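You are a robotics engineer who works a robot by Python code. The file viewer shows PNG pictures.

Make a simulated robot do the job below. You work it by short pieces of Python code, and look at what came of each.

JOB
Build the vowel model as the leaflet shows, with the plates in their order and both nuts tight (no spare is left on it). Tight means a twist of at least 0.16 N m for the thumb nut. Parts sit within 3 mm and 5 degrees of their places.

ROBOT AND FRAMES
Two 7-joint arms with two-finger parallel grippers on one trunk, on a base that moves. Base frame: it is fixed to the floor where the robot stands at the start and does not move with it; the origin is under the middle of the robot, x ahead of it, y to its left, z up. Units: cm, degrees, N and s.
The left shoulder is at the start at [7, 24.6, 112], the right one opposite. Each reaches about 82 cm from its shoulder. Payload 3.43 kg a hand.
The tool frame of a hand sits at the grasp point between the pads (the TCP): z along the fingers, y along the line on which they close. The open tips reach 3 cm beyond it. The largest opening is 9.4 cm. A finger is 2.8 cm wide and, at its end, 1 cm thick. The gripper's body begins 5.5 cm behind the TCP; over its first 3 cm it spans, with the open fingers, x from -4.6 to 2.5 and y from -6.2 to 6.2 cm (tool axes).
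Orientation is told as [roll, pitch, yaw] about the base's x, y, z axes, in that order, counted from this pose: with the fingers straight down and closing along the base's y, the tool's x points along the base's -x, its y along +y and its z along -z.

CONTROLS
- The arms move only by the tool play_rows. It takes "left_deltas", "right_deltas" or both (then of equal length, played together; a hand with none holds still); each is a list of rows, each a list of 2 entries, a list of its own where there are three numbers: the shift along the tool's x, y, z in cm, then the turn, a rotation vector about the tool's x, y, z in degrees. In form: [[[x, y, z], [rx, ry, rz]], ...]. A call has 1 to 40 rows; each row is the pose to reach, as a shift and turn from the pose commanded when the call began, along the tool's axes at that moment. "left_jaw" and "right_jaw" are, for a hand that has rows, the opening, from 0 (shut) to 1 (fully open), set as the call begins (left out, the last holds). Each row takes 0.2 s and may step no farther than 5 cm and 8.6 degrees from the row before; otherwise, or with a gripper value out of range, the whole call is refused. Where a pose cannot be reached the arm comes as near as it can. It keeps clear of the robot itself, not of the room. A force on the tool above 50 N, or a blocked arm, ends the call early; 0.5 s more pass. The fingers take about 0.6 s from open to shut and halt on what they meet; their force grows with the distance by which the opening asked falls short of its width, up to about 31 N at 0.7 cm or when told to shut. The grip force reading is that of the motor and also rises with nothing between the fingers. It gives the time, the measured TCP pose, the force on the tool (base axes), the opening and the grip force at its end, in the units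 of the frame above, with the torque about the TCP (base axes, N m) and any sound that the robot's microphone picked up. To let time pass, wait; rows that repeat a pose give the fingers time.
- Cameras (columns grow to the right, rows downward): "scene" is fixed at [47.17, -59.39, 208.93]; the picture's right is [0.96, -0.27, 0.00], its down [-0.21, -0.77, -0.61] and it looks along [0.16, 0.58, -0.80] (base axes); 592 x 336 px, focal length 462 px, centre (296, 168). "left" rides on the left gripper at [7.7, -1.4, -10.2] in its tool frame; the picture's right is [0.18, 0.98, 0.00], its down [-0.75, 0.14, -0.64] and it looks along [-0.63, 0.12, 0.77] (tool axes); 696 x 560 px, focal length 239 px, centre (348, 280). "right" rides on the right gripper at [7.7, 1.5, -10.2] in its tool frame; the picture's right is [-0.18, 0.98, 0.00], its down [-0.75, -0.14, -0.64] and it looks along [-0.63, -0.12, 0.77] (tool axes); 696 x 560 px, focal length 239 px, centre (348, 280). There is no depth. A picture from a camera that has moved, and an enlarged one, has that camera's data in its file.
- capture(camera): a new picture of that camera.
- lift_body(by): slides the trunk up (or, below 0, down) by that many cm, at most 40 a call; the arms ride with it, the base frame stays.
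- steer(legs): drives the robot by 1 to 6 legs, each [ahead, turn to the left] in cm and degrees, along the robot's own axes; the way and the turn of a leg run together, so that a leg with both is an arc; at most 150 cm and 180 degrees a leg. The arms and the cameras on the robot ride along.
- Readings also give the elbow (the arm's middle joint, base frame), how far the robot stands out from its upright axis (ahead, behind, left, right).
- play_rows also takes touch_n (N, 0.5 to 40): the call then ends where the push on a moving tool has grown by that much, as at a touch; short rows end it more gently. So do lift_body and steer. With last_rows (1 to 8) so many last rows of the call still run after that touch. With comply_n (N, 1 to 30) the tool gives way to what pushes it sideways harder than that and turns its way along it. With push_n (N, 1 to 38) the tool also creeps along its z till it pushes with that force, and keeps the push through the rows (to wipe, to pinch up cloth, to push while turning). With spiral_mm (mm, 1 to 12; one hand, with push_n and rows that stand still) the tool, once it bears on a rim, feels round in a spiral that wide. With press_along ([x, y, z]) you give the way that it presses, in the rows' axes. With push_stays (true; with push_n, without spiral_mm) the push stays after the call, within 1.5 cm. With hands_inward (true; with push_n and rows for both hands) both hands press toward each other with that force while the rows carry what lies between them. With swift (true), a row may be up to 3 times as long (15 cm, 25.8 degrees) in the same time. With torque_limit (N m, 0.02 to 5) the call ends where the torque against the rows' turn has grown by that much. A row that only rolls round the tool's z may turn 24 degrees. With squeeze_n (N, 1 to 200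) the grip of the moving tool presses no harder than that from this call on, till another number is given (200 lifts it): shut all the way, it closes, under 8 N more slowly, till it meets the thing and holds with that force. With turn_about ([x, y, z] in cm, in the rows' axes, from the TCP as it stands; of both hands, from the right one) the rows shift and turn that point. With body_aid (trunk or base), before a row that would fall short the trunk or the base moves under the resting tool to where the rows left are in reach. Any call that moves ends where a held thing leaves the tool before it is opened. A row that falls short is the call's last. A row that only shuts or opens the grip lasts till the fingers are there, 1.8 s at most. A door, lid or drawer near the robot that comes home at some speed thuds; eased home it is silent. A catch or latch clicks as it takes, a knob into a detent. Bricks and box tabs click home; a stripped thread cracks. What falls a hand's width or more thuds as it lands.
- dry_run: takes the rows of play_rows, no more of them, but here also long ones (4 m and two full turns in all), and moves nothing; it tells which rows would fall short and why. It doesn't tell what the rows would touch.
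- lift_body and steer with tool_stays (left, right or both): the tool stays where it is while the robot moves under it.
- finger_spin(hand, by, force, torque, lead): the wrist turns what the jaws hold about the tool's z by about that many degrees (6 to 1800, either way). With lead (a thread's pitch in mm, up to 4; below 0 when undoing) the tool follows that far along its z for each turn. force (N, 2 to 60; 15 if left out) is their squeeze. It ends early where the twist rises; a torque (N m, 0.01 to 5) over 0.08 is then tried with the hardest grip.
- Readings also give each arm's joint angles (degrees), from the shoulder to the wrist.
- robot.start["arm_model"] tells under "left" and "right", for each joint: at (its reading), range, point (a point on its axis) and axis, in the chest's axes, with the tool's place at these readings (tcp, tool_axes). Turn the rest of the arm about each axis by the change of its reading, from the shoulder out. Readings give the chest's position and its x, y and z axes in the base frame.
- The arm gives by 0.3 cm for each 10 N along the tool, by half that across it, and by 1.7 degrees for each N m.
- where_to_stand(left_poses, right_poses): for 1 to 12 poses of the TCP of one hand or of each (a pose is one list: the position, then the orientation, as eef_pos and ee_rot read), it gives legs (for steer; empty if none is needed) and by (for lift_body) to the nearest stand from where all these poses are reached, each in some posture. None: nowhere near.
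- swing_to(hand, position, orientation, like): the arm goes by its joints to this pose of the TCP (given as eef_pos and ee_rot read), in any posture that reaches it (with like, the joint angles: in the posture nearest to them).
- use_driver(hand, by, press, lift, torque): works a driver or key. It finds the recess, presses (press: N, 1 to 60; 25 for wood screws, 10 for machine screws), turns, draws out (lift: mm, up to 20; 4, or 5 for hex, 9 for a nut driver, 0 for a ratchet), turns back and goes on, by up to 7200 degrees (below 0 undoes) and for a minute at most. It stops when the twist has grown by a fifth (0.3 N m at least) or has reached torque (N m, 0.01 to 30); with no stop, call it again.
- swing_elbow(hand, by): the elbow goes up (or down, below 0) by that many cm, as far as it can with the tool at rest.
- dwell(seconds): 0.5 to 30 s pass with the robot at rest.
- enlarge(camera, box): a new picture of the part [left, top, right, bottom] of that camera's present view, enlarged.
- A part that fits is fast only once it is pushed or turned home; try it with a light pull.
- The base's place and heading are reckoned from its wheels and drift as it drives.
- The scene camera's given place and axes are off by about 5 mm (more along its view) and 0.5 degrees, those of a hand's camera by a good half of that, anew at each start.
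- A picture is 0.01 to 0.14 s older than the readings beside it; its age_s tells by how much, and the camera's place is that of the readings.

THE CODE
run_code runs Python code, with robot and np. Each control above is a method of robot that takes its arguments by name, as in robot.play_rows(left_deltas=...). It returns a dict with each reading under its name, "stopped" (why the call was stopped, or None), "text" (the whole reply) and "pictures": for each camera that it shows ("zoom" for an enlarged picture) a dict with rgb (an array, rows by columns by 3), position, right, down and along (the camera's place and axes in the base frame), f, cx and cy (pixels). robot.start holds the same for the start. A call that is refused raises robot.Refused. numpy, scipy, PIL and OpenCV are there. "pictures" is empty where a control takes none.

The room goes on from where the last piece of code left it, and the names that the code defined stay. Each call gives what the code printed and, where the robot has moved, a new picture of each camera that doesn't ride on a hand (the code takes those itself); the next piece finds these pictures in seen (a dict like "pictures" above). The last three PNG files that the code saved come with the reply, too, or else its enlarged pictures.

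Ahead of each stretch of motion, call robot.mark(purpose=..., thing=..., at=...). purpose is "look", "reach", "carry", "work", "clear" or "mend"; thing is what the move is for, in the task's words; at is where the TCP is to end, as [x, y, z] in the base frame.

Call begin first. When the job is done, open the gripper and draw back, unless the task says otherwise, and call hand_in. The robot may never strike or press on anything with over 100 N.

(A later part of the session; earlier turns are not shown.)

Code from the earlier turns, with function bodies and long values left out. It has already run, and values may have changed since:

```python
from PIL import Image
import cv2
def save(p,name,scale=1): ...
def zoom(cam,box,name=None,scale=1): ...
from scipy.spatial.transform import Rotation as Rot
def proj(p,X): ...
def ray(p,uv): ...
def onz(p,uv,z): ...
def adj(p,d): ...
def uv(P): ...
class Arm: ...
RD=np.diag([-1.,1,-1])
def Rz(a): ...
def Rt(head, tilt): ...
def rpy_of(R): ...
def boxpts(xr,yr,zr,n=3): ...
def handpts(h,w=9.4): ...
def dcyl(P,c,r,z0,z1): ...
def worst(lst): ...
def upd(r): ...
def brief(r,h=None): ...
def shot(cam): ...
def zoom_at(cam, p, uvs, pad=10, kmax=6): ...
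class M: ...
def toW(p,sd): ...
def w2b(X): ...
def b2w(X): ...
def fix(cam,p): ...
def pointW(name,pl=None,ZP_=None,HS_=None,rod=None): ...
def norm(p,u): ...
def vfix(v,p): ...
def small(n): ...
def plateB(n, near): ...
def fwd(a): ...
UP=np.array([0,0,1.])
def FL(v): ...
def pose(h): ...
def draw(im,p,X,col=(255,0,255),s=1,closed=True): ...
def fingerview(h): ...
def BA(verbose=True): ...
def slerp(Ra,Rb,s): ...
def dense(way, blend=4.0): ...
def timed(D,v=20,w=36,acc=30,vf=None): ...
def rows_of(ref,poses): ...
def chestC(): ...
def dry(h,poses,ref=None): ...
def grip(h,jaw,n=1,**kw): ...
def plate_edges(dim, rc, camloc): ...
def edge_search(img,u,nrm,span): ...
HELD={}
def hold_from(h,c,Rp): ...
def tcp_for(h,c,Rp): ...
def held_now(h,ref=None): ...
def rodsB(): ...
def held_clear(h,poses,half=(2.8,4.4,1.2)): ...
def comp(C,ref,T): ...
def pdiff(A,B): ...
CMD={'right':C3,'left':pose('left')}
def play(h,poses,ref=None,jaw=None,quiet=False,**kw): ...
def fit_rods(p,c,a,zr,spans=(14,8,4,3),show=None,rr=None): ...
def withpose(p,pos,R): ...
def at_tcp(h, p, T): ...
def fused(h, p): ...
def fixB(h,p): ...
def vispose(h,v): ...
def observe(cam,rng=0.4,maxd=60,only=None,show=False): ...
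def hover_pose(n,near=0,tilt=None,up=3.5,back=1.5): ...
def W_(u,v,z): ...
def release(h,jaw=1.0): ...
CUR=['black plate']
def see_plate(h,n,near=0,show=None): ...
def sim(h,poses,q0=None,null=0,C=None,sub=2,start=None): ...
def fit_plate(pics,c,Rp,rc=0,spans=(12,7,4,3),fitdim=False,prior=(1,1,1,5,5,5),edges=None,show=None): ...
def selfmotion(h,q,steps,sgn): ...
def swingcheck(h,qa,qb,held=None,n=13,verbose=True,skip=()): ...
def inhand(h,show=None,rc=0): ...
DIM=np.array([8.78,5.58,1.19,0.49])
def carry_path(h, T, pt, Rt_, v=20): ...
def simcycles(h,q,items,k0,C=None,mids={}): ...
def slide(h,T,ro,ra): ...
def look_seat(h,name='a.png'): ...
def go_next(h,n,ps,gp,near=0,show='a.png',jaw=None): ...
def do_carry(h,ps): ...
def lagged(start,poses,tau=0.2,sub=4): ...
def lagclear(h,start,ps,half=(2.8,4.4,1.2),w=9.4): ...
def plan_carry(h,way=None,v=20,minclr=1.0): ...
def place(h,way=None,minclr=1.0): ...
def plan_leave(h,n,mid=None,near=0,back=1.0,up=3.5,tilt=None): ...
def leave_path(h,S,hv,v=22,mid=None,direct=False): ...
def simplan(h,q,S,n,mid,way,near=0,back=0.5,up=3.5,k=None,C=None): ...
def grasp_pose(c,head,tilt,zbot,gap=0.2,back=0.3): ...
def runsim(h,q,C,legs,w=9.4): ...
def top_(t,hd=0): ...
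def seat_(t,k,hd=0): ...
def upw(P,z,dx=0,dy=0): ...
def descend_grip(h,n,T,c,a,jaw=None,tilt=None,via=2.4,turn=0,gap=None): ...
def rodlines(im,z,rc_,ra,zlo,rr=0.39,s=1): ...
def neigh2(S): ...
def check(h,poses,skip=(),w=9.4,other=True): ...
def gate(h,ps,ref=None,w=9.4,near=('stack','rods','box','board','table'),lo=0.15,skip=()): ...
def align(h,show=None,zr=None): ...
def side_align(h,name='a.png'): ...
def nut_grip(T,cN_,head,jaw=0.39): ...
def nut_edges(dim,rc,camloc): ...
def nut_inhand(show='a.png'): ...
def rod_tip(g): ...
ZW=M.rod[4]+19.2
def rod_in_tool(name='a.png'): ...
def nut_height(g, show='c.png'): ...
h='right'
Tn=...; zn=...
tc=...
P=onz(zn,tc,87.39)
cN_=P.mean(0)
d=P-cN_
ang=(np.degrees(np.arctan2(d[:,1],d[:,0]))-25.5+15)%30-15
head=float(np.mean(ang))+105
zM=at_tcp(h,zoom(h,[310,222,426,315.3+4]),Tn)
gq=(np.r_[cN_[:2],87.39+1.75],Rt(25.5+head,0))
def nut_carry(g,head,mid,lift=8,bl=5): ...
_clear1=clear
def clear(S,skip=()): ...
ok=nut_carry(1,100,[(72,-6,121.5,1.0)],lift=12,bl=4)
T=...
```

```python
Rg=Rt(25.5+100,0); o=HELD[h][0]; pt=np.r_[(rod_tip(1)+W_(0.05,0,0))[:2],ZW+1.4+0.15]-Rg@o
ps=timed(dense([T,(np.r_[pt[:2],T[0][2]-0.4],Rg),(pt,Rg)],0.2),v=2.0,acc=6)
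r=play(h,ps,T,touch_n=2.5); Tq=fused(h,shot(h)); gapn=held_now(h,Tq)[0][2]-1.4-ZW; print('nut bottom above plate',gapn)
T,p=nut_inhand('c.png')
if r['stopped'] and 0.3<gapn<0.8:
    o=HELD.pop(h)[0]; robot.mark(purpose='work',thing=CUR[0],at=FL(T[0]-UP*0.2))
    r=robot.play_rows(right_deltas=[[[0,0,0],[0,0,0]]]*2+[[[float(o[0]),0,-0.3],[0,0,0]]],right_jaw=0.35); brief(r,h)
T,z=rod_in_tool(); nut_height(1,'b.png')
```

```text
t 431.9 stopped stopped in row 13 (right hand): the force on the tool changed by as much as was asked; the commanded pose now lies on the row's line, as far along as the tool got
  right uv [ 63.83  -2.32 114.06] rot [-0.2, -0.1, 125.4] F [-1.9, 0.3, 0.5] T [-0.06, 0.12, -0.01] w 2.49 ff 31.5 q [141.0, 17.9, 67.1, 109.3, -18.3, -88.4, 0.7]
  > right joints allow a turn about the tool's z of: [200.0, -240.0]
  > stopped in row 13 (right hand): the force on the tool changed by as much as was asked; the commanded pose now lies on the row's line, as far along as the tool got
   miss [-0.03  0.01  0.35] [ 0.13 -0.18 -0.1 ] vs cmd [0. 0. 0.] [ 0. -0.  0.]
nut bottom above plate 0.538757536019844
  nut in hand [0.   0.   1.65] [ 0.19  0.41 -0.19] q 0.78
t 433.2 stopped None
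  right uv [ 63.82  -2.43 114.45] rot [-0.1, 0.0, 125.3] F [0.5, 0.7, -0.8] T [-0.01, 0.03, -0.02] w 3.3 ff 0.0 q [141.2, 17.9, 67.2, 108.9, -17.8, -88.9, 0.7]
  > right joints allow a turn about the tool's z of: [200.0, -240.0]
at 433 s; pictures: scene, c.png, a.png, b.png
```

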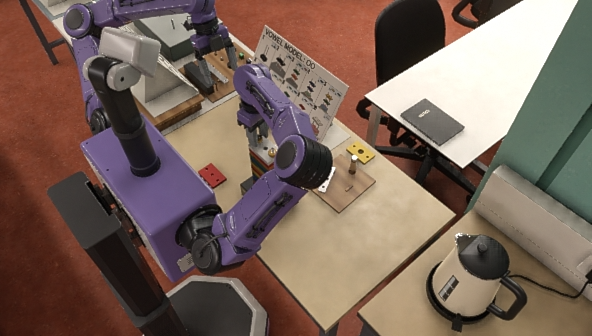

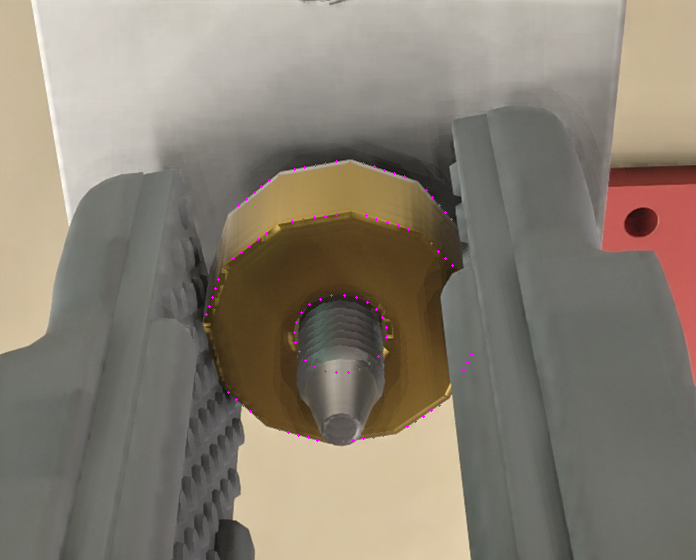

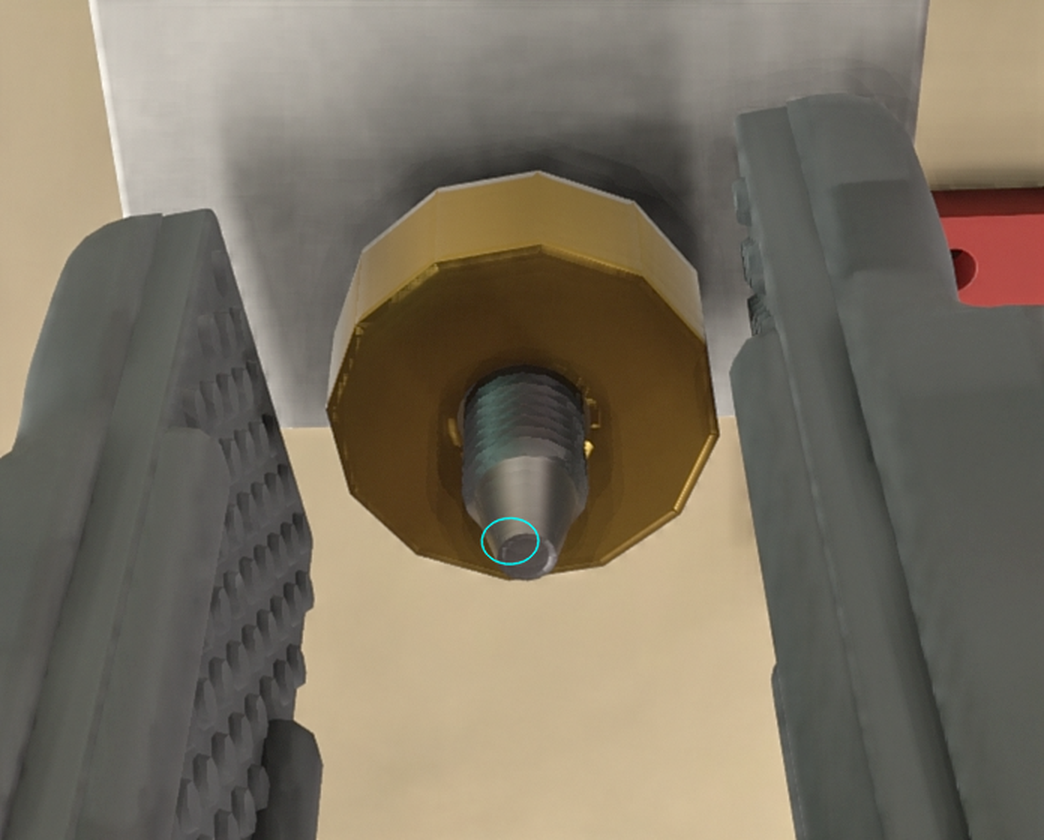

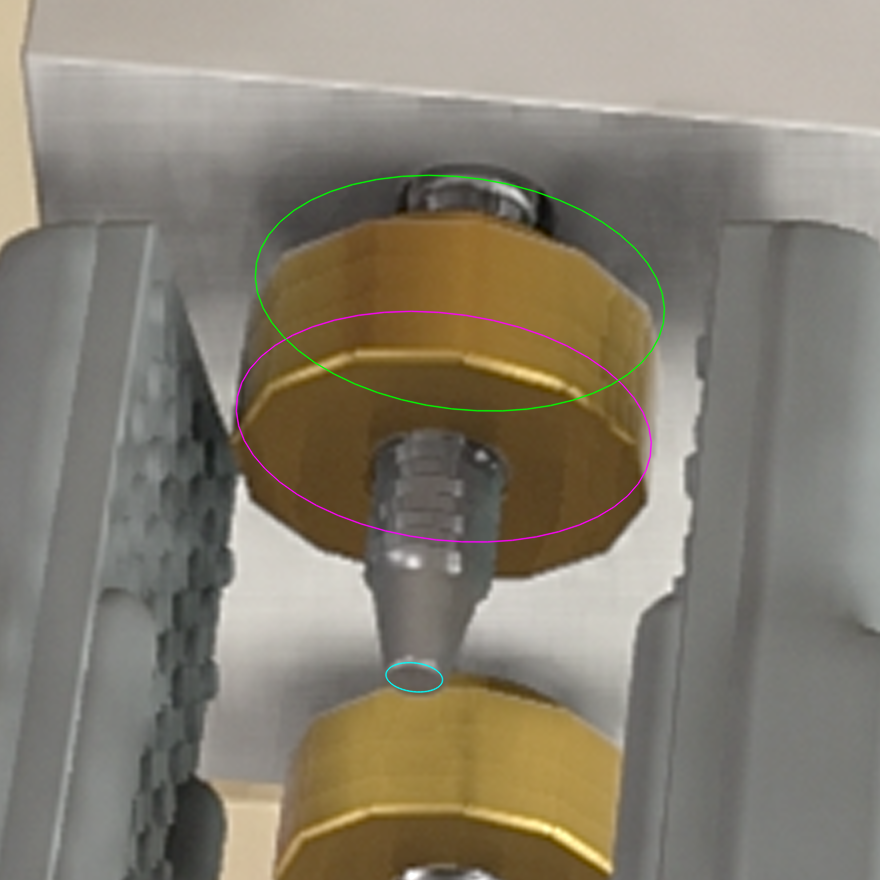

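```python
zc=at_tcp(h,z,(np.zeros(3),np.eye(3)))
def intool(u,zt): d=ray(zc,np.array(u)/1.5); return zc['position']+d*(zt-zc['position'][2])/d[2]
V=np.array([(437,262),(541,245),(641,274),(705,346),(719,433),(680,512),(603,566),(506,577),(415,553),(350,492),(327,409),(359,320)])
for zt in (1.85,1.95,2.05):
    P=np.array([intool(u,zt) for u in V]); print(zt,P.mean(0),np.linalg.norm(P-P.mean(0),axis=1).mean(),intool((527,556),zt-1.47))
P=np.array([intool(u,1.95) for u in V]).mean(0)
r=robot.play_rows(right_deltas=[[[float(P[0]),float(P[1]),0],[0,0,0]]]); upd(r)
T,z=rod_in_tool()
```

```text
1.85 [0.005 0.097 1.85 ] 1.2760338526792383 [-0.009  0.099  0.38 ]
1.95 [-0.058  0.087  1.95 ] 1.2870180649021599 [-0.081  0.087  0.48 ]
2.05 [-0.12   0.077  2.05 ] 1.2980022771250814 [-0.153  0.076  0.58 ]
at 434 s; pictures: scene, a.png
```

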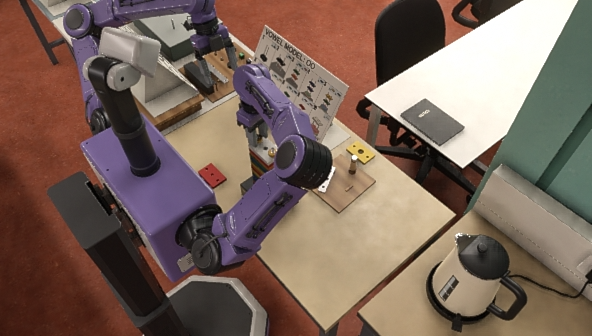

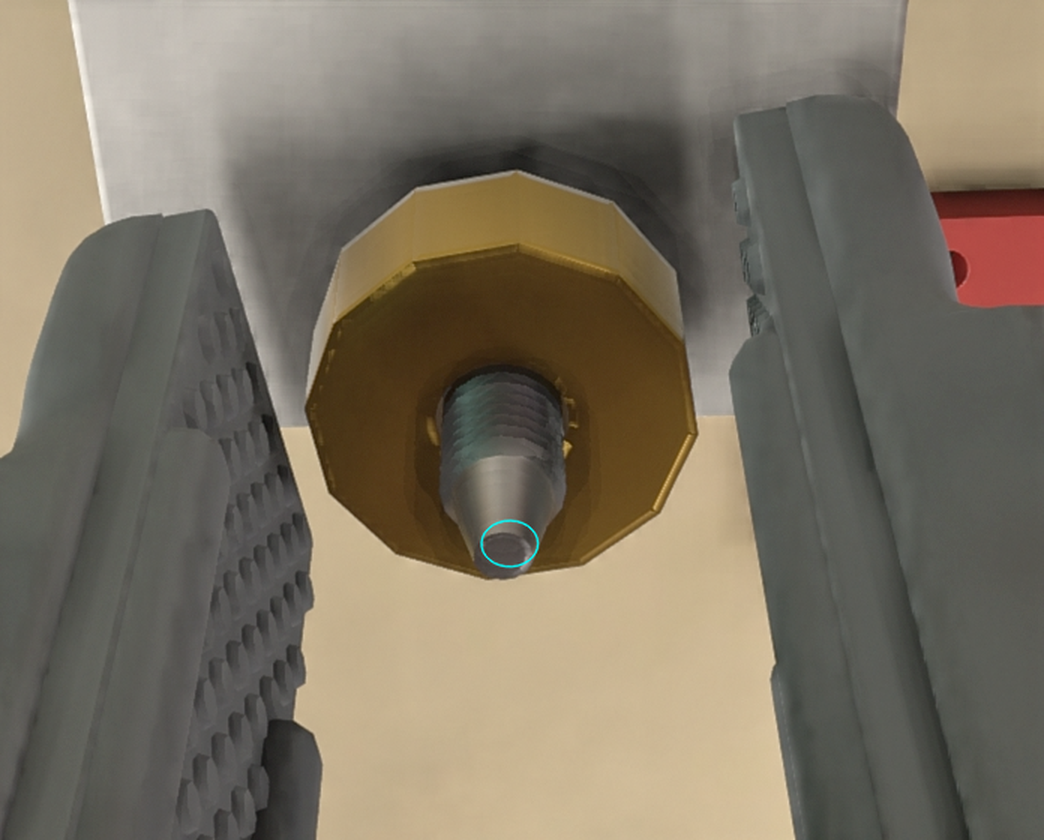

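```python
r=robot.finger_spin(hand='right',by=1700,lead=1.25,torque=0.24); upd(r); brief(r,'right')
nut_height(1,'b.png'); T,z=rod_in_tool()
```

```text
t 501.4 stopped None
  right uv [ 63.8   -2.3  113.82] rot [0.5, 0.5, -55.2] F [-0.5, 0.2, -0.6] T [-0.03, 0.0, 0.04] w 3.9 ff 0.1 q [169.5, -2.5, 42.3, 109.9, 13.6, -70.6, 145.4]
  > fingers rolled: 1260.0
  > strokes: 8
at 501 s; pictures: scene, b.png, a.png
```

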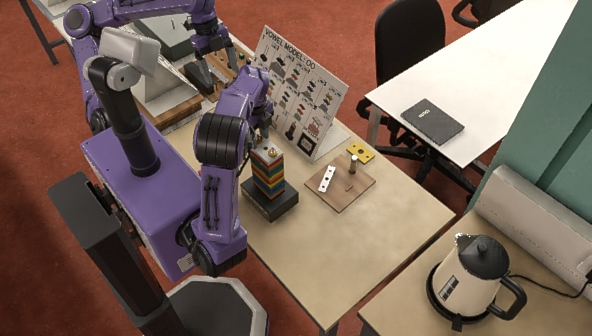

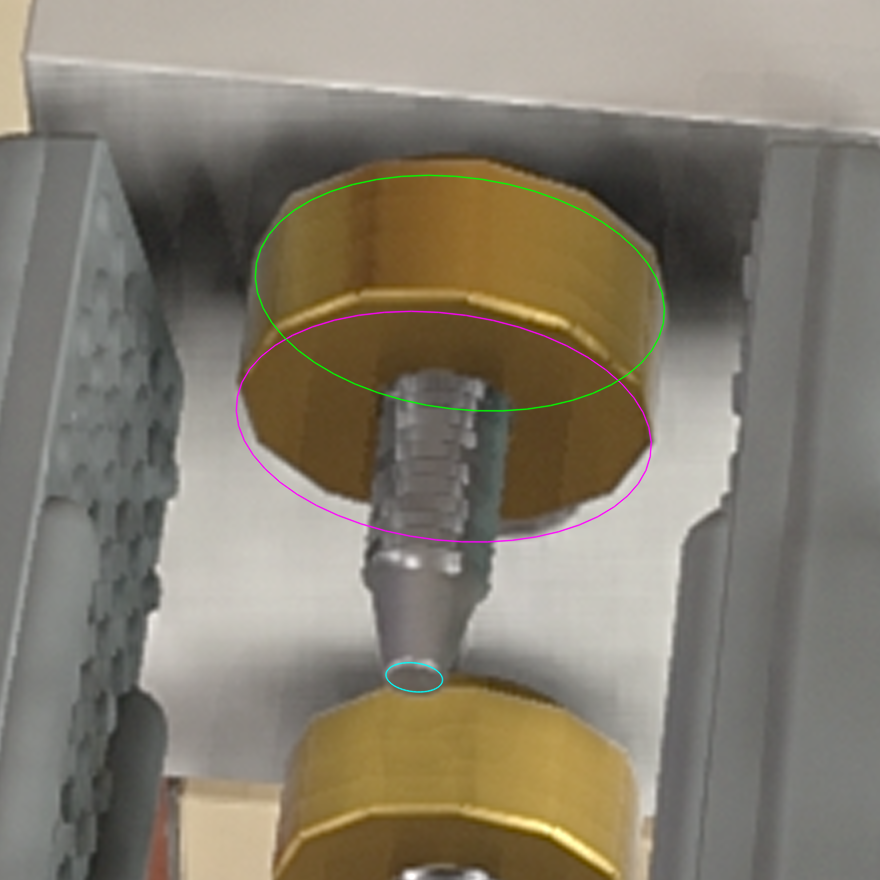

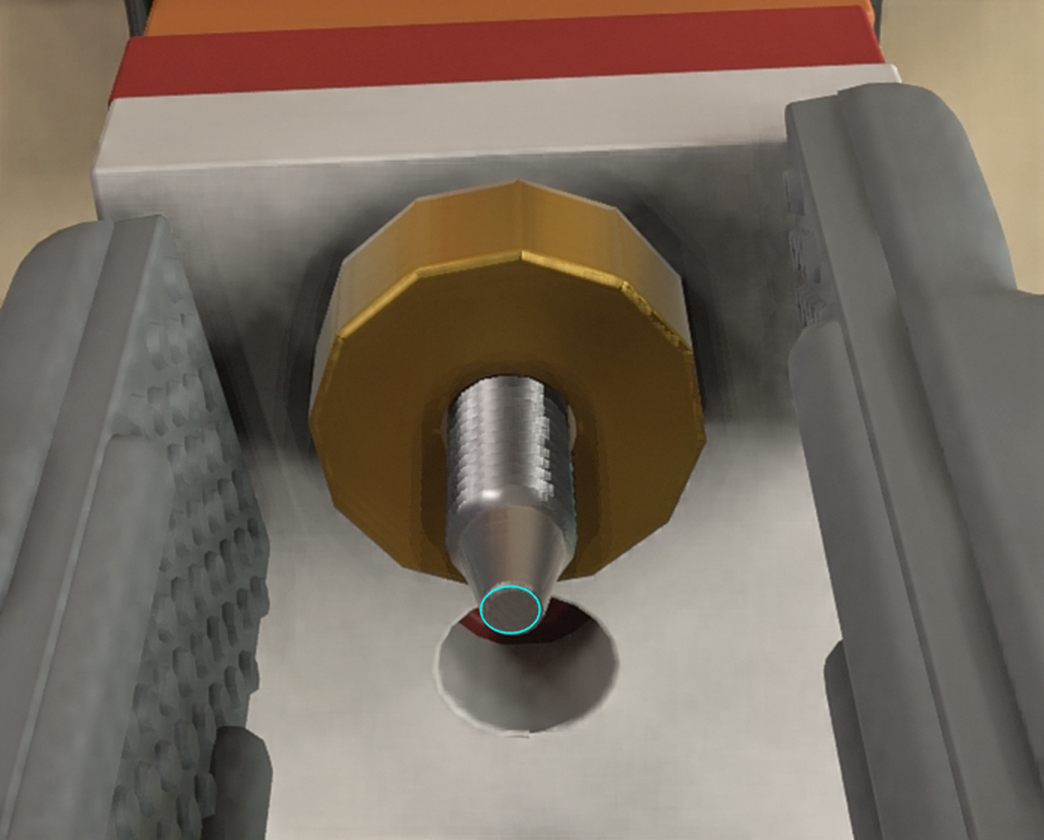

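```python
robot.mark(purpose='work',thing='thumb nut',at=[float(x) for x in pose('right')[0]])
r=robot.finger_spin(hand='right',by=540,lead=1.25,torque=0.24); upd(r); print(r['text'])
im=zoom('left',[270,235,386,328.3]); save(im,'nut2.png',1)
```

```text
time_s: 531.0
left_eef_pos: [52.44, 43.19, 124.58]
left_ee_rot: [0.0, -19.9, -69.4]
left_force: [-0.6, -0.4, 0.4]
left_mean force: [0.03, 0.14, -0.24]
left_torque: [0.01, -0.04, 0.0]
left_gripper_width: 7.55
left_finger_force: 0.1
left_joint angles: [154.7, 58.5, 57.5, 112.1, -4.0, -107.1, -11.2]
left_elbow: [19.35, 59.61, 133.71]
right_eef_pos: [58.59, 25.43, 113.8]
right_ee_rot: [-0.2, -0.2, 104.8]
right_force: [-1.0, 0.3, 0.1]
right_mean force: [-0.29, -0.09, 0.1]
right_torque: [0.02, 0.0, 0.0]
right_gripper_width: 3.94
right_finger_force: 0.0
right_joint angles: [142.2, 17.1, 65.8, 109.5, -18.0, -86.8, 20.1]
right_elbow: [61.73, -7.25, 140.58]
trunk travel left (down, up): [-76.7, 7.3]
robot x, y, heading: [25.85, 9.09, 25.6]
stands out: [44.6, 27.2, 55.7, 37.0]
chest position: [25.75, 9.51, 118.54]
chest axes: [[0.9023, 0.4311, -0.0001], [-0.4311, 0.9023, -0.0001], [0.0001, 0.0001, 1.0]]
fingers rolled: 181.0
strokes: 4
stopped: the twist at the wrist rose to the torque asked for
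at 531 s; pictures: scene, nut2.png
```

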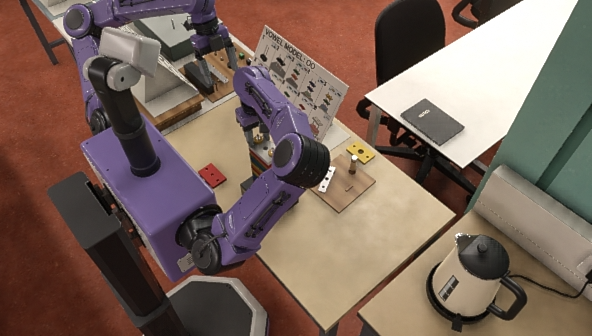

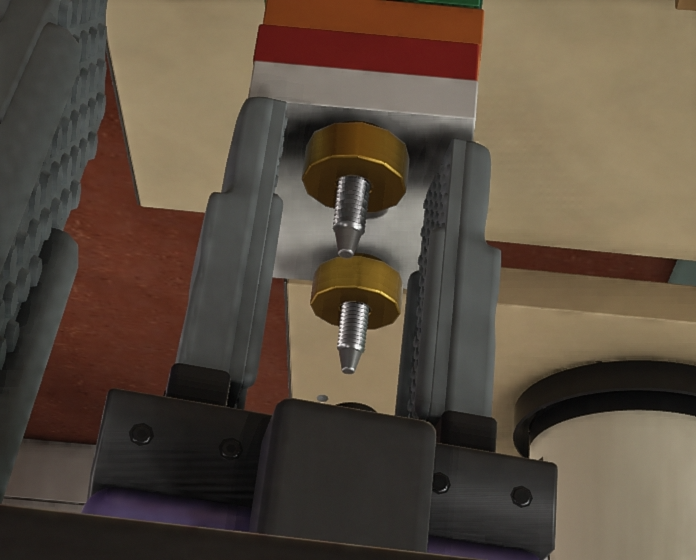

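```python
ph=shot('right'); save(ph,'r.png',1)
CMD['right']=fused('right',ph)
print(uv(CMD['right'][0]), rpy_of(CMD['right'][1]))
z=zoom('scene',[305,135,385,215]); save(z,'s.png',1)
z2=zoom('scene',[245,20,355,150]); save(z2,'l.png',1)
```

```text
[ 63.832  -2.291 113.767] [ -0.175  -0.14  104.774]
at 531 s; pictures: r.png, s.png, l.png
```

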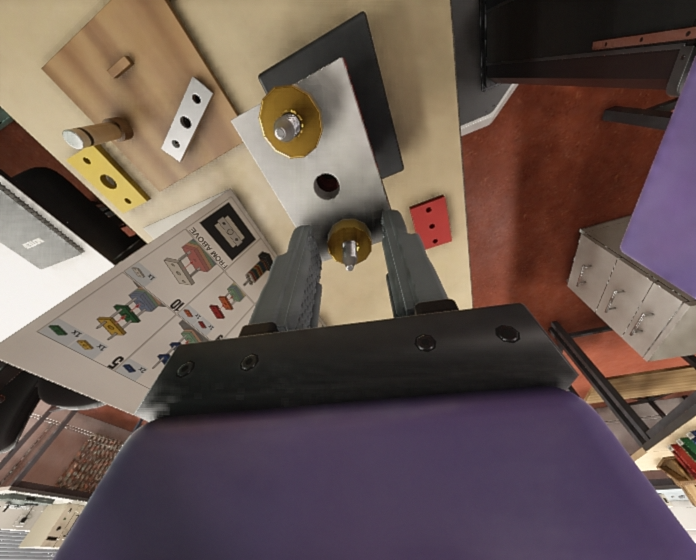

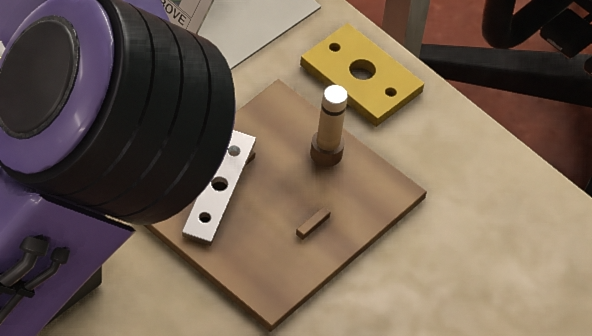

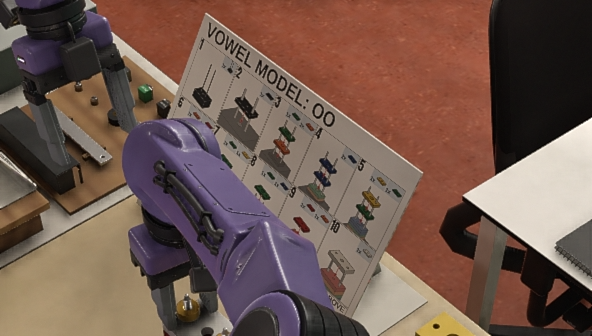

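```python
from PIL import Image
p0=robot.start['pictures']['scene']
a=Image.fromarray(p0['rgb']).crop((305,135,385,215)).resize((560,560),Image.BICUBIC); a.save('s0.png')
z=zoom('right',[40,20,240,200]); save(z,'rz.png',1)
z3=zoom('right',[130,190,290,330]); 
Image.fromarray(np.rot90(z3['rgb'],2).copy()).save('lf.png')
```

```text
at 531 s; pictures: s0.png, rz.png, lf.png
```

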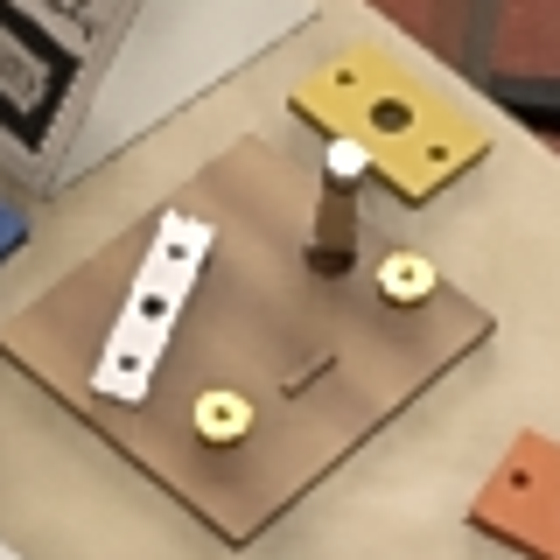

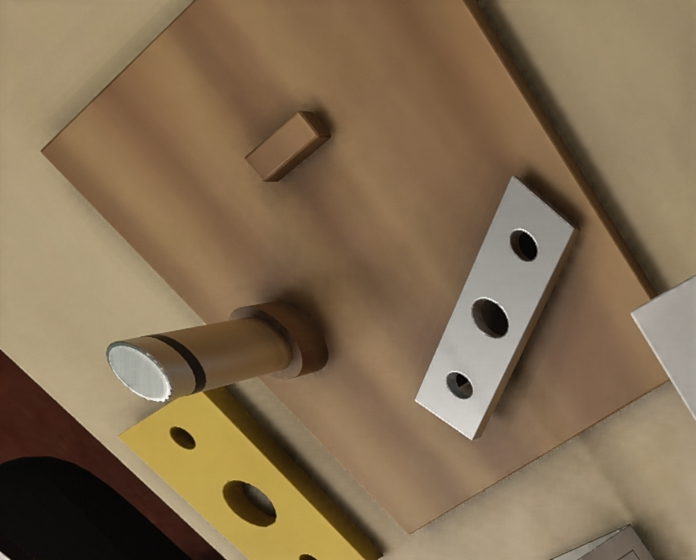

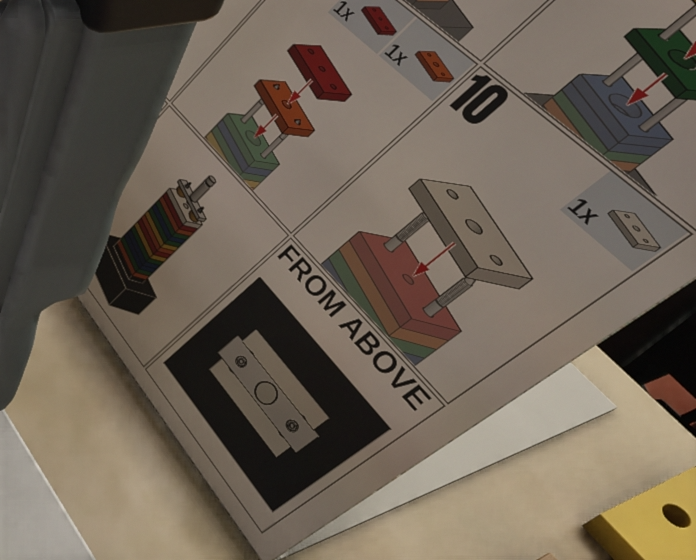

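```python
def scB(p):
    q=adj(p,M.d['scene']); o=dict(q); P=np.array(q['position']); o['position']=w2b(P)
    for k in ('right','down','along'): o[k]=w2b(P+np.array(q[k]))-o['position']
    return o
BD=np.array([9.9,2.3,0.6,0.46])   # length, width, centre-hole radius, rod-hole radius
BT=0.8
def bridge_edges(dim,rc,camloc):
    L,Wd,r0,r1=dim-DIM+BD; E=[]; a,b=L/2,Wd/2
    def seg(p,q,n):
        p,q=np.array(p,float),np.array(q,float); t=np.linspace(0.06,0.94,n)[:,None]; E.append((p+(q-p)*t,np.tile((q-p)/np.linalg.norm(q-p),(n,1))))
    for g in (1,-1):
        seg((-a,g*b,0),(a,g*b,0),30); seg((g*a,-b,0),(g*a,b,0),14)
    for x0,r,n in ((0,r0,24),(3.2,r1,20),(-3.2,r1,20)):
        th=np.linspace(0,2*np.pi,n,endpoint=False); E.append((np.c_[x0+r*np.cos(th),r*np.sin(th),0*th],np.c_[-np.sin(th),np.cos(th),0*th]))
    return np.vstack([e[0] for e in E]),np.vstack([e[1] for e in E])
cB=w2b(small('brC')[0]); ex=w2b(small('brF')[0])-w2b(small('brN')[0]); ex/=np.linalg.norm(ex); ey=np.cross(UP,ex); ey/=np.linalg.norm(ey); RB=np.c_[ex,ey,np.cross(ex,ey)]
ph=shot('right'); T=fused('right',ph)
pts=cB+boxpts((-5.2,5.2),(-1.4,1.4),(-1,0),2)@RB.T
zr=at_tcp('right',zoom_at('right',ph,proj(at_tcp('right',ph,T),pts),pad=6),T)
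ps_=shot('scene'); zs=scB(zoom_at('scene',ps_,proj(scB(ps_),pts),pad=3))
c1,R1,d1,q1=fit_plate([zr,zs],cB,RB,edges=bridge_edges,fitdim=True,show='a.png')
print(uv(cB),uv(c1),d1-DIM+BD,q1, 'heading',np.degrees(np.arctan2(R1[1,0],R1[0,0]))-25.5,'pitch',np.degrees(np.arcsin(R1[2,0])),'roll',np.degrees(np.arcsin(R1[2,1])))
```

```text
[ 81.993 -12.804  87.391] [ 82.036 -12.784  87.339] [9.996 2.364 0.662 0.488] 0.8618421052631579 heading 26.304379655392317 pitch 7.118176335297281 roll 0.849662355802947
at 531 s; pictures: a.png
```

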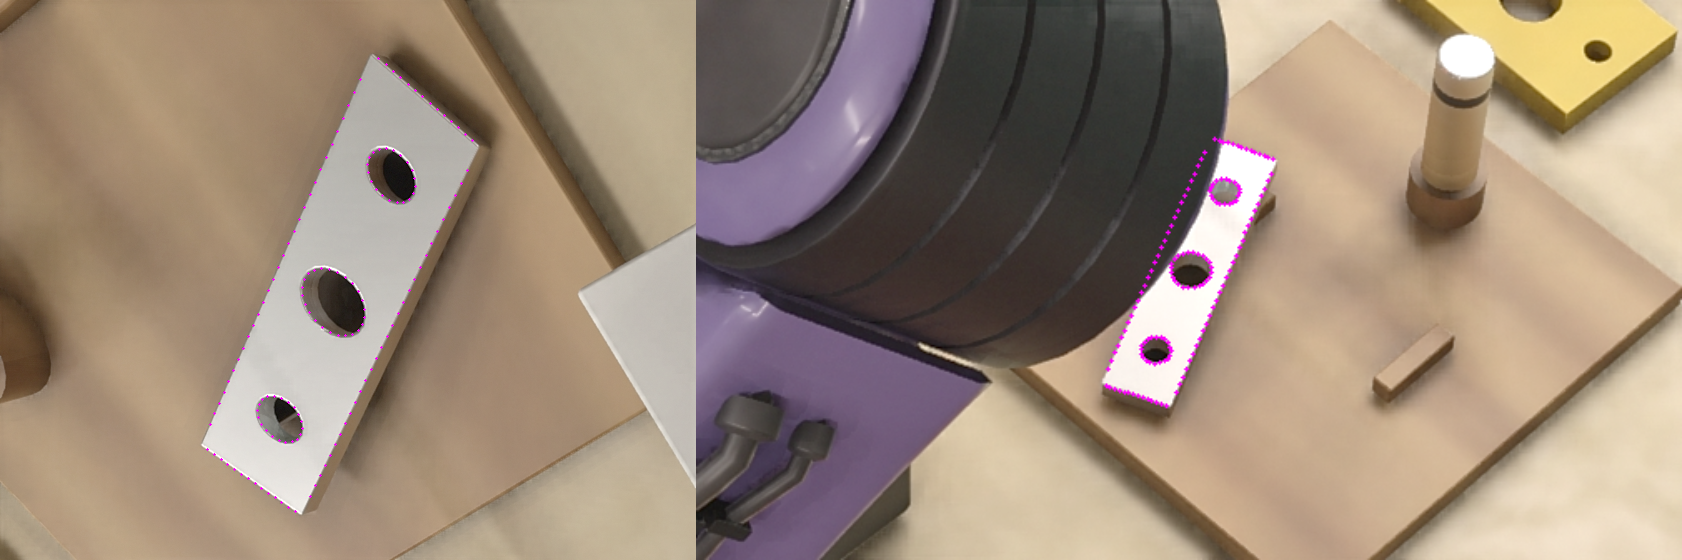

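```python
BD=np.array([10.0,2.38,0.66,0.49]); cB,RB=c1,R1
h='right'
def br_grasp(cB,RB,up=0): return cB+RB[:,2]*(1.95+up),RB@RD
print(np.round(RD,2), rpy_of(br_grasp(cB,RB)[1]))
p0,R0=CMD[h]
hv=br_grasp(cB,RB,4.5)
mid=W_(78,-12.5,108)
way=[(p0,R0),(p0+UP*6.5,R0,2.5),(W_(77,-11.5,119),Rt(25.5+45,0),8),(hv[0]+RB[:,2]*5,hv[1],4),hv]
ps=timed(dense(way),v=20,w=36)
print(len(ps)); 
for p,R in ps: print(uv(p).round(1),np.round(rpy_of(R),0))
gate(h,ps,w=4.0)
Q,E=sim(h,ps); print(np.round(Q[::3]),np.round(Q[-1]))
```

```text
[[-1.  0.  0.]
 [ 0.  1.  0.]
 [ 0.  0. -1.]] [ 0.856 -7.118 51.804]
16
[ 63.8  -2.3 114.3] [ -0.  -0. 105.]
[ 63.8  -2.3 115.9] [ -0.  -0. 105.]
[ 63.9  -2.3 118.7] [ -0.  -0. 105.]
[ 66.1  -3.9 120. ] [-0. -0. 99.]
[ 68.8  -5.7 119.8] [-0. -0. 92.]
[ 71.4  -7.6 119.5] [-0. -0. 85.]
[ 73.9  -9.3 118.6] [-0. -0. 78.]
[ 76.3 -10.9 116.6] [-0. -1. 71.]
[ 77.9 -12.  113.4] [-0. -2. 66.]
[ 78.8 -12.4 109.7] [ 0. -3. 62.]
[ 79.5 -12.8 106. ] [ 0. -5. 59.]
[ 80.2 -13.2 102.2] [ 1. -6. 55.]
[ 80.8 -13.4  98.6] [ 1. -7. 53.]
[ 81.1 -13.4  95.9] [ 1. -7. 52.]
[ 81.3 -13.3  94.3] [ 1. -7. 52.]
[ 81.4 -13.2  93.7] [ 1. -7. 52.]
  check right 16 rows {'stack': 0.8, 'rods': 1.6, 'board': 3.0, 'table': 5.6, 'mic': 6.0, 'leaflet': 7.9, 'box': 9.1} other arm 12.0 margin 23 err 0.01
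  lagged {'stack': 0.3, 'rods': 1.5, 'board': 3.2, 'mic': 6.1, 'leaflet': 8.0, 'box': 9.1}
  gate True every row is in reach
[[142.  17.  66. 110. -18. -87.  20.]
 [146.  18.  68. 105. -10. -95.  21.]
 [146.  20.  58.  96.  -9. -98.  27.]
 [140.  21.  49.  92. -18. -88.  33.]
 [131.  21.  42.  96. -34. -66.  38.]
 [122.  18.  38.  94. -42. -54.  39.]] [122.  17.  38.  94. -43. -54.  39.]
at 531 s; pictures: scene
```

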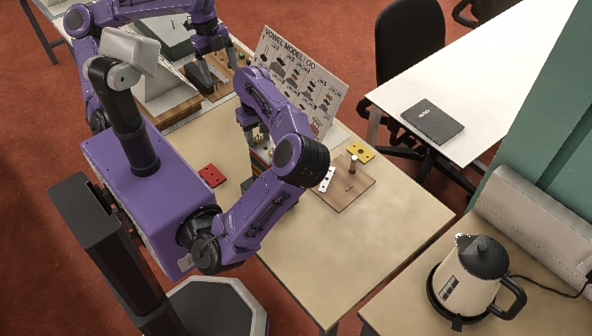

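```python
w2=lagclear(h,ps[2],ps[3:],w=4.0); print(w2)
assert w2['stack']>2 and w2['rods']>1.4
CUR[0]='bridge'
robot.mark(purpose='reach',thing='bridge',at=FL(br_grasp(cB,RB)[0]))
r=play(h,ps)
def see_bridge(c,R,name='a.png',scene=True,prior=(1,1,1,5,5,5),fitdim=False,spans=(12,7,4,3)):
    ph=shot(h); T=fused(h,ph); pts=c+boxpts((-5.2,5.2),(-1.4,1.4),(-1,0),2)@R.T
    P=[at_tcp(h,zoom_at(h,ph,proj(at_tcp(h,ph,T),pts),pad=6),T)]
    if scene:
        s=shot('scene'); P.append(scB(zoom_at('scene',s,proj(scB(s),pts),pad=3)))
    c1,R1,d1,q1=fit_plate(P,c,R,edges=bridge_edges,fitdim=fitdim,show=name,prior=prior,spans=spans)
    print('bridge',uv(c1),'shift',np.round((c1-c)@R,3),'dim',d1-DIM+BD,'q',round(q1,2),'heading %.2f pitch %.2f roll %.2f'%(np.degrees(np.arctan2(R1[1,0],R1[0,0]))-25.5,np.degrees(np.arcsin(R1[2,0])),np.degrees(np.arcsin(R1[2,1]))))
    return c1,R1,T,P
c2,R2,T,Pz=see_bridge(cB,RB,scene=False)
```

```text
{'rods': 2.3, 'board': 3.2, 'stack': 5.2, 'mic': 6.1, 'leaflet': 8.0, 'box': 9.1}
t 534.6 stopped None
  right uv [ 81.51 -13.24  93.88] rot [0.8, -7.2, 51.7] F [-0.6, -0.3, 0.4] T [0.01, -0.02, 0.0] w 3.94 ff 0.0 q [121.5, 17.1, 38.0, 93.3, -42.9, -53.5, 39.2]
  > right joints allow a turn about the tool's z of: [180.0, -230.0]
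   miss [ 0.15 -0.02  0.14] [-0.01 -0.1  -0.11] vs cmd [ 0.15 -0.02  0.14] [-0.01 -0.1  -0.11]
bridge [ 82.148 -12.75   87.345] shift [ 0.116 -0.019 -0.008] dim [10.    2.38  0.66  0.49] q 0.84 heading 26.29 pitch 7.44 roll 1.46
at 535 s; pictures: scene, a.png
```

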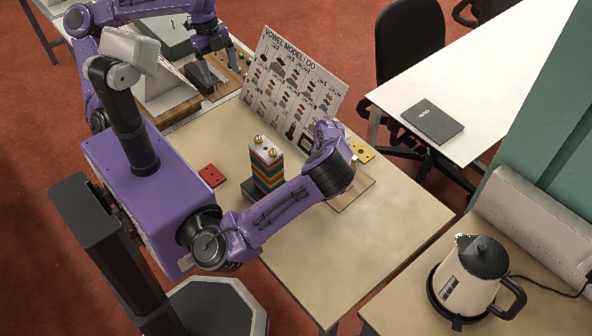

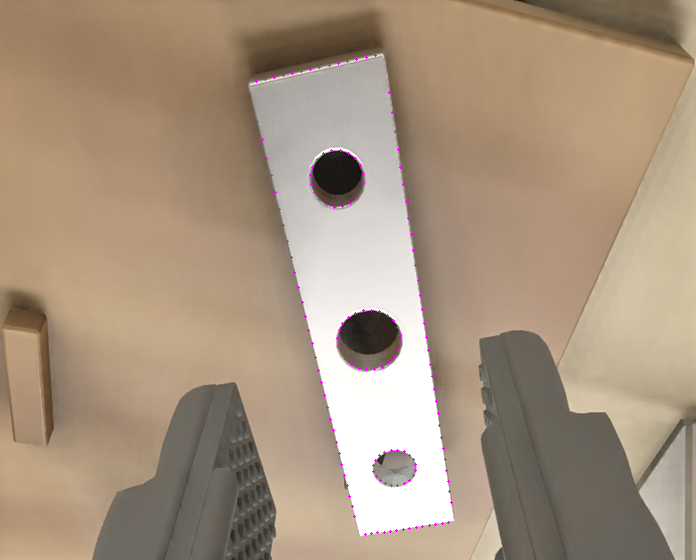

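```python
MIC=[]
def see_mic(name='m.png'):
    ph=shot(h); T=fused(h,ph); pts=W_(91.3,-15.5,90)+boxpts((-1.6,1.6),(-1.6,1.6),(-4.2,4),2)
    z=at_tcp(h,zoom_at(h,ph,proj(at_tcp(h,ph,T),pts),pad=6),T); MIC.append(z); save(z,name,1); return z
see_mic()
cB,RB=c2,R2
Rg=slerp(R1,R2,0.5)
g=br_grasp(cB,Rg)
ps=timed(dense([T,g]),v=8,acc=15)
print(len(ps),uv(g[0]))
ok=gate(h,ps,ref=T,w=4.0,skip=('board',))
H=handpts(h,4.0)@g[1].T+g[0]; print('lowest hand point',H[:,2].min())
assert ok
r=play(h,ps,ref=T,touch_n=8)
ph=shot(h); save(ph,'r.png',1)
c3,R3,T,Pz=see_bridge(cB,RB,scene=False)
print('in tool',np.round((c3-T[0])@T[1],3),np.round(Rot.from_matrix(T[1].T@R3@RD).as_rotvec(degrees=True),2))
```

```text
6 [ 81.944 -12.894  89.279]
  check right 6 rows {'table': 1.1, 'mic': 4.9, 'stack': 6.1, 'leaflet': 6.3, 'box': 6.5, 'rods': 8.3} other arm 24.5 margin 38 err 0.01
  lagged {'board': -1.3, 'mic': 5.0, 'stack': 6.1, 'leaflet': 6.3, 'box': 6.6, 'rods': 8.3}
  gate True every row is in reach
lowest hand point 86.07836428895799
t 537.1 stopped None
  right uv [ 81.85 -12.93  89.29] rot [0.9, -7.2, 51.8] F [0.3, 0.6, -0.1] T [0.02, 0.0, -0.01] w 3.94 ff 0.1 q [115.3, 15.0, 37.1, 89.9, -47.1, -49.2, 39.2]
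  > right joints allow a turn about the tool's z of: [190.0, -230.0]
   miss [-0.1  -0.03  0.01] [-0.27 -0.05 -0.03] vs cmd [0.06 0.01 0.08] [-0.26 -0.07 -0.11]
bridge [ 82.096 -12.728  87.436] shift [-0.025  0.045  0.094] dim [10.    2.38  0.66  0.49] q 0.72 heading 26.31 pitch 7.05 roll 0.41
in tool [-0.059  0.023  1.88 ] [ 0.47  0.11 -0.  ]
at 537 s; pictures: scene, m.png, r.png, a.png
```

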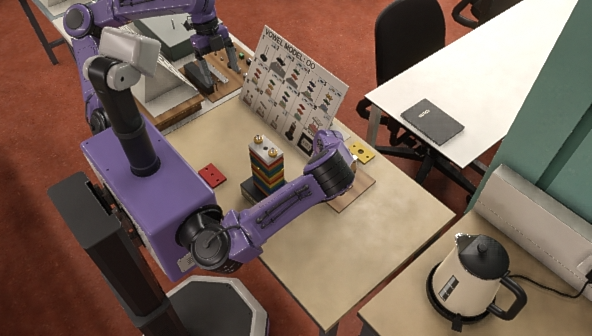

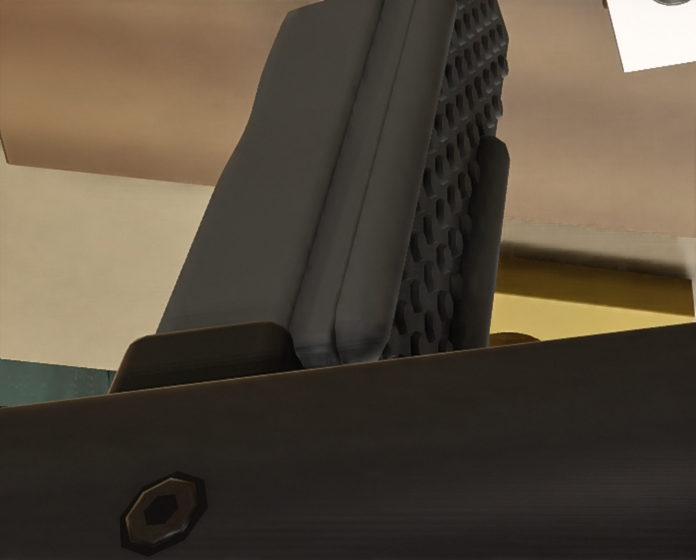

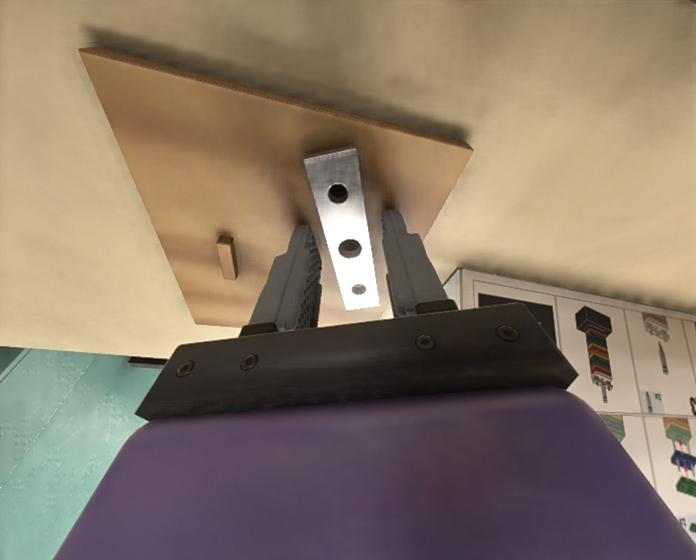

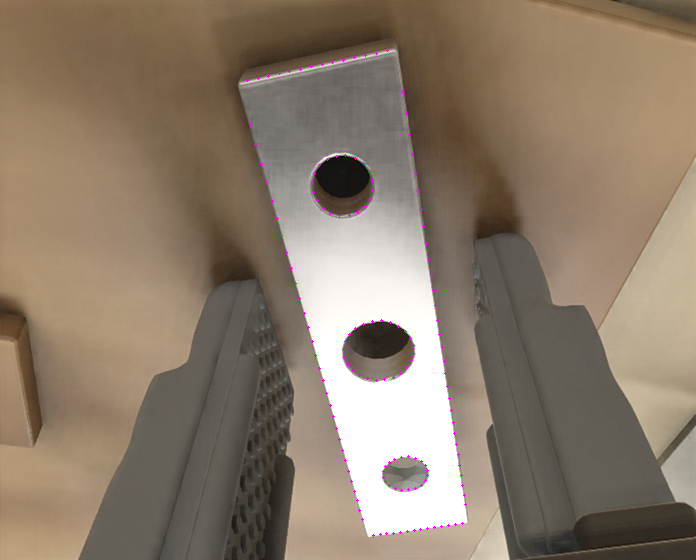

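```python
r=robot.play_rows(right_deltas=[[[0,0,0],[0,0,0]]],right_jaw=0.0,squeeze_n=22); upd(r); brief(r,h)
c4,R4,T,Pz=see_bridge(c3,R3,scene=False)
print('in tool',np.round((c4-T[0])@T[1],3),np.round(Rot.from_matrix(T[1].T@R4@RD).as_rotvec(degrees=True),2))
HELD[h]=((c4-T[0])@T[1],T[1].T@R4)
rc_,ra=rodsB(); print(uv(rc_),ra-25.5)
Rp=Rz(ra+90)
hov=tcp_for(h,np.r_[rc_[:2],113.87+0.8+1.0],Rp)
print(uv(hov[0]),rpy_of(hov[1]))
```

```text
t 537.8 stopped None
  right uv [ 81.85 -12.94  89.31] rot [0.8, -7.5, 51.7] F [-0.2, 0.3, -0.9] T [-0.02, 0.01, 0.03] w 2.38 ff 15.8 q [115.5, 15.2, 37.0, 90.2, -47.4, -48.7, 39.1]
  > right joints allow a turn about the tool's z of: [190.0, -230.0]
bridge [ 82.075 -12.757  87.485] shift [-0.026 -0.016  0.053] dim [10.    2.38  0.66  0.49] q 0.73 heading 26.38 pitch 6.53 roll 0.02
in tool [-0.092  0.021  1.822] [ 0.87  0.96 -0.13]
[ 63.851  -5.525 113.874] 0.8959512455181198
[ 63.901  -5.646 117.49 ] [  0.869  -0.955 116.259]
at 538 s; pictures: scene, a.png
```

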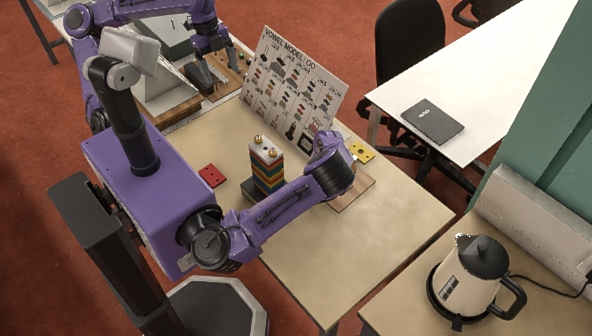

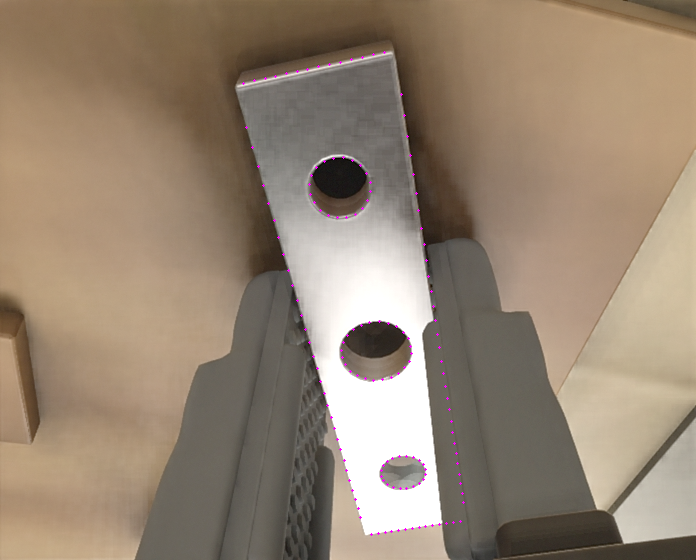

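```python
Rrel=Rot.from_rotvec(np.radians([0.4,0.5,-0.1])).as_matrix()@RD.T
HELD[h]=(np.array([-0.08,0.02,1.87]),Rrel)
hov=tcp_for(h,np.r_[rc_[:2],113.87+0.8+1.0],Rp)
p0,R0=T
way=[(p0,R0),(p0+RB[:,2]*8,R0,4),(W_(77.5,-11.5,121),Rt(25.5+58,0),8),(hov[0]+UP*3.5,hov[1],2.5),hov]
ps=timed(dense(way),v=20,w=36)
for p,R in ps: print(uv(p).round(1),np.round(rpy_of(R),0))
w1,dm=check(h,ps,w=2.4,skip=('board',)); w2=lagclear(h,T,ps,half=(5.0,1.2,0.8),w=2.4); print(w2)
Q,E=sim(h,ps); print(np.round(Q[::4]),np.round(Q[-1])); dry(h,ps,T);
```

```text
[ 81.7 -13.   89.8] [ 1. -7. 52.]
[ 81.6 -13.1  91.4] [ 1. -7. 52.]
[ 81.3 -13.3  94.1] [ 1. -7. 52.]
[ 80.9 -13.4  97.7] [ 1. -7. 53.]
[ 80.4 -13.2 101.4] [ 0. -6. 57.]
[ 79.8 -12.9 105.1] [ 0. -5. 62.]
[ 79.3 -12.6 108.9] [-0. -4. 67.]
[ 78.7 -12.2 112.6] [-0. -3. 72.]
[ 77.9 -11.8 116.2] [-0. -2. 78.]
[ 76.2 -11.  119. ] [-0. -1. 85.]
[ 73.9 -10.  120.4] [ 0. -0. 92.]
[ 71.3  -8.8 121. ] [ 0. -0. 98.]
[ 68.5  -7.6 121. ] [  0.  -0. 105.]
[ 65.8  -6.4 121. ] [  0.  -0. 112.]
[ 64.   -5.7 119.7] [  0.  -0. 116.]
[ 63.9  -5.6 118.1] [  0.  -0. 116.]
[ 63.9  -5.6 117.5] [  0.  -0. 116.]
  check right 17 rows {'table': 1.7, 'rods': 1.9, 'stack': 4.0, 'mic': 5.4, 'box': 6.9, 'leaflet': 7.1} other arm 15.5 margin 24 err 0.01
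{'board': -1.3, 'rods': 1.1, 'stack': 4.1, 'mic': 4.4, 'leaflet': 6.0, 'box': 6.4}
[[ 116.   15.   37.   90.  -47.  -49.   39.]
 [ 126.   20.   40.   96.  -40.  -58.   39.]
 [ 137.   22.   50.   92.  -21.  -87.   27.]
 [ 144.   23.   61.   96.   -9. -103.   17.]
 [ 144.   25.   68.  110.  -13.  -97.   10.]] [143.  25.  68. 110. -14. -96.  10.]
  dry: every row is in reach
at 538 s; pictures: scene
```

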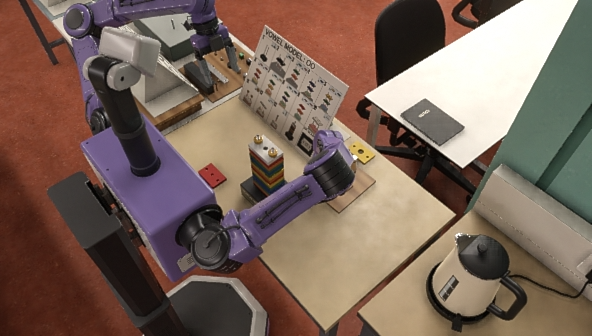

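```python
fin=tcp_for(h,np.r_[rc_[:2],112.7],Rp)
robot.mark(purpose='carry',thing='bridge',at=FL(fin[0]))
r=play(h,ps,ref=T)
T=fused(h,shot(h)); c,R=held_now(h,T)
c5,R5,T,Pz=see_bridge(c,R,scene=False)
print('in tool',np.round((c5-T[0])@T[1],3),np.round(Rot.from_matrix(T[1].T@R5@RD).as_rotvec(degrees=True),2))
ph=shot(h); pts=rc_+boxpts((-5.4,5.4),(-2,2),(-3.5,2),2)@Rp.T
z=at_tcp(h,zoom_at(h,ph,proj(at_tcp(h,ph,T),pts),pad=4),T); im=z['rgb'].copy(); rodlines(im,z,rc_,ra,111.9); Image.fromarray(im).resize((1044,840),Image.LANCZOS).save('b.png')
pl=shot('left'); TL=fused('left',pl); zl=at_tcp('left',zoom('left',[270,235,386,328.3]),TL); im=zl['rgb'].copy(); rodlines(im,zl,rc_,ra,111.9)
P_,_=bridge_edges(DIM,0,None)
for u in proj(zl,c5+P_@R5.T): cv2.circle(im,(int(u[0]),int(u[1])),1,(0,255,0),-1)
Image.fromarray(im).resize((1044,840),Image.LANCZOS).save('c.png')
```

```text
t 541.7 stopped None
  right uv [ 63.93  -5.81 117.74] rot [0.5, -0.7, 116.2] F [-0.1, 0.2, -0.7] T [-0.02, 0.03, -0.01] w 2.38 ff 18.7 q [144.3, 24.9, 67.4, 110.3, -13.3, -95.4, 9.0]
  > right joints allow a turn about the tool's z of: [190.0, -240.0]
   miss [ 0.04 -0.19  0.2 ] [ 0.2   0.1  -0.09] vs cmd [-0.09 -0.09  0.15] [ 0.07 -0.23 -0.26]
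bridge [ 63.838  -5.692 115.758] shift [0.015 0.01  0.006] dim [10.    2.38  0.66  0.49] q 0.72 heading 90.96 pitch -0.03 roll -0.50
in tool [-0.095  0.03   1.864] [ 1.02  0.69 -0.29]
at 542 s; pictures: scene, a.png, b.png, c.png
```

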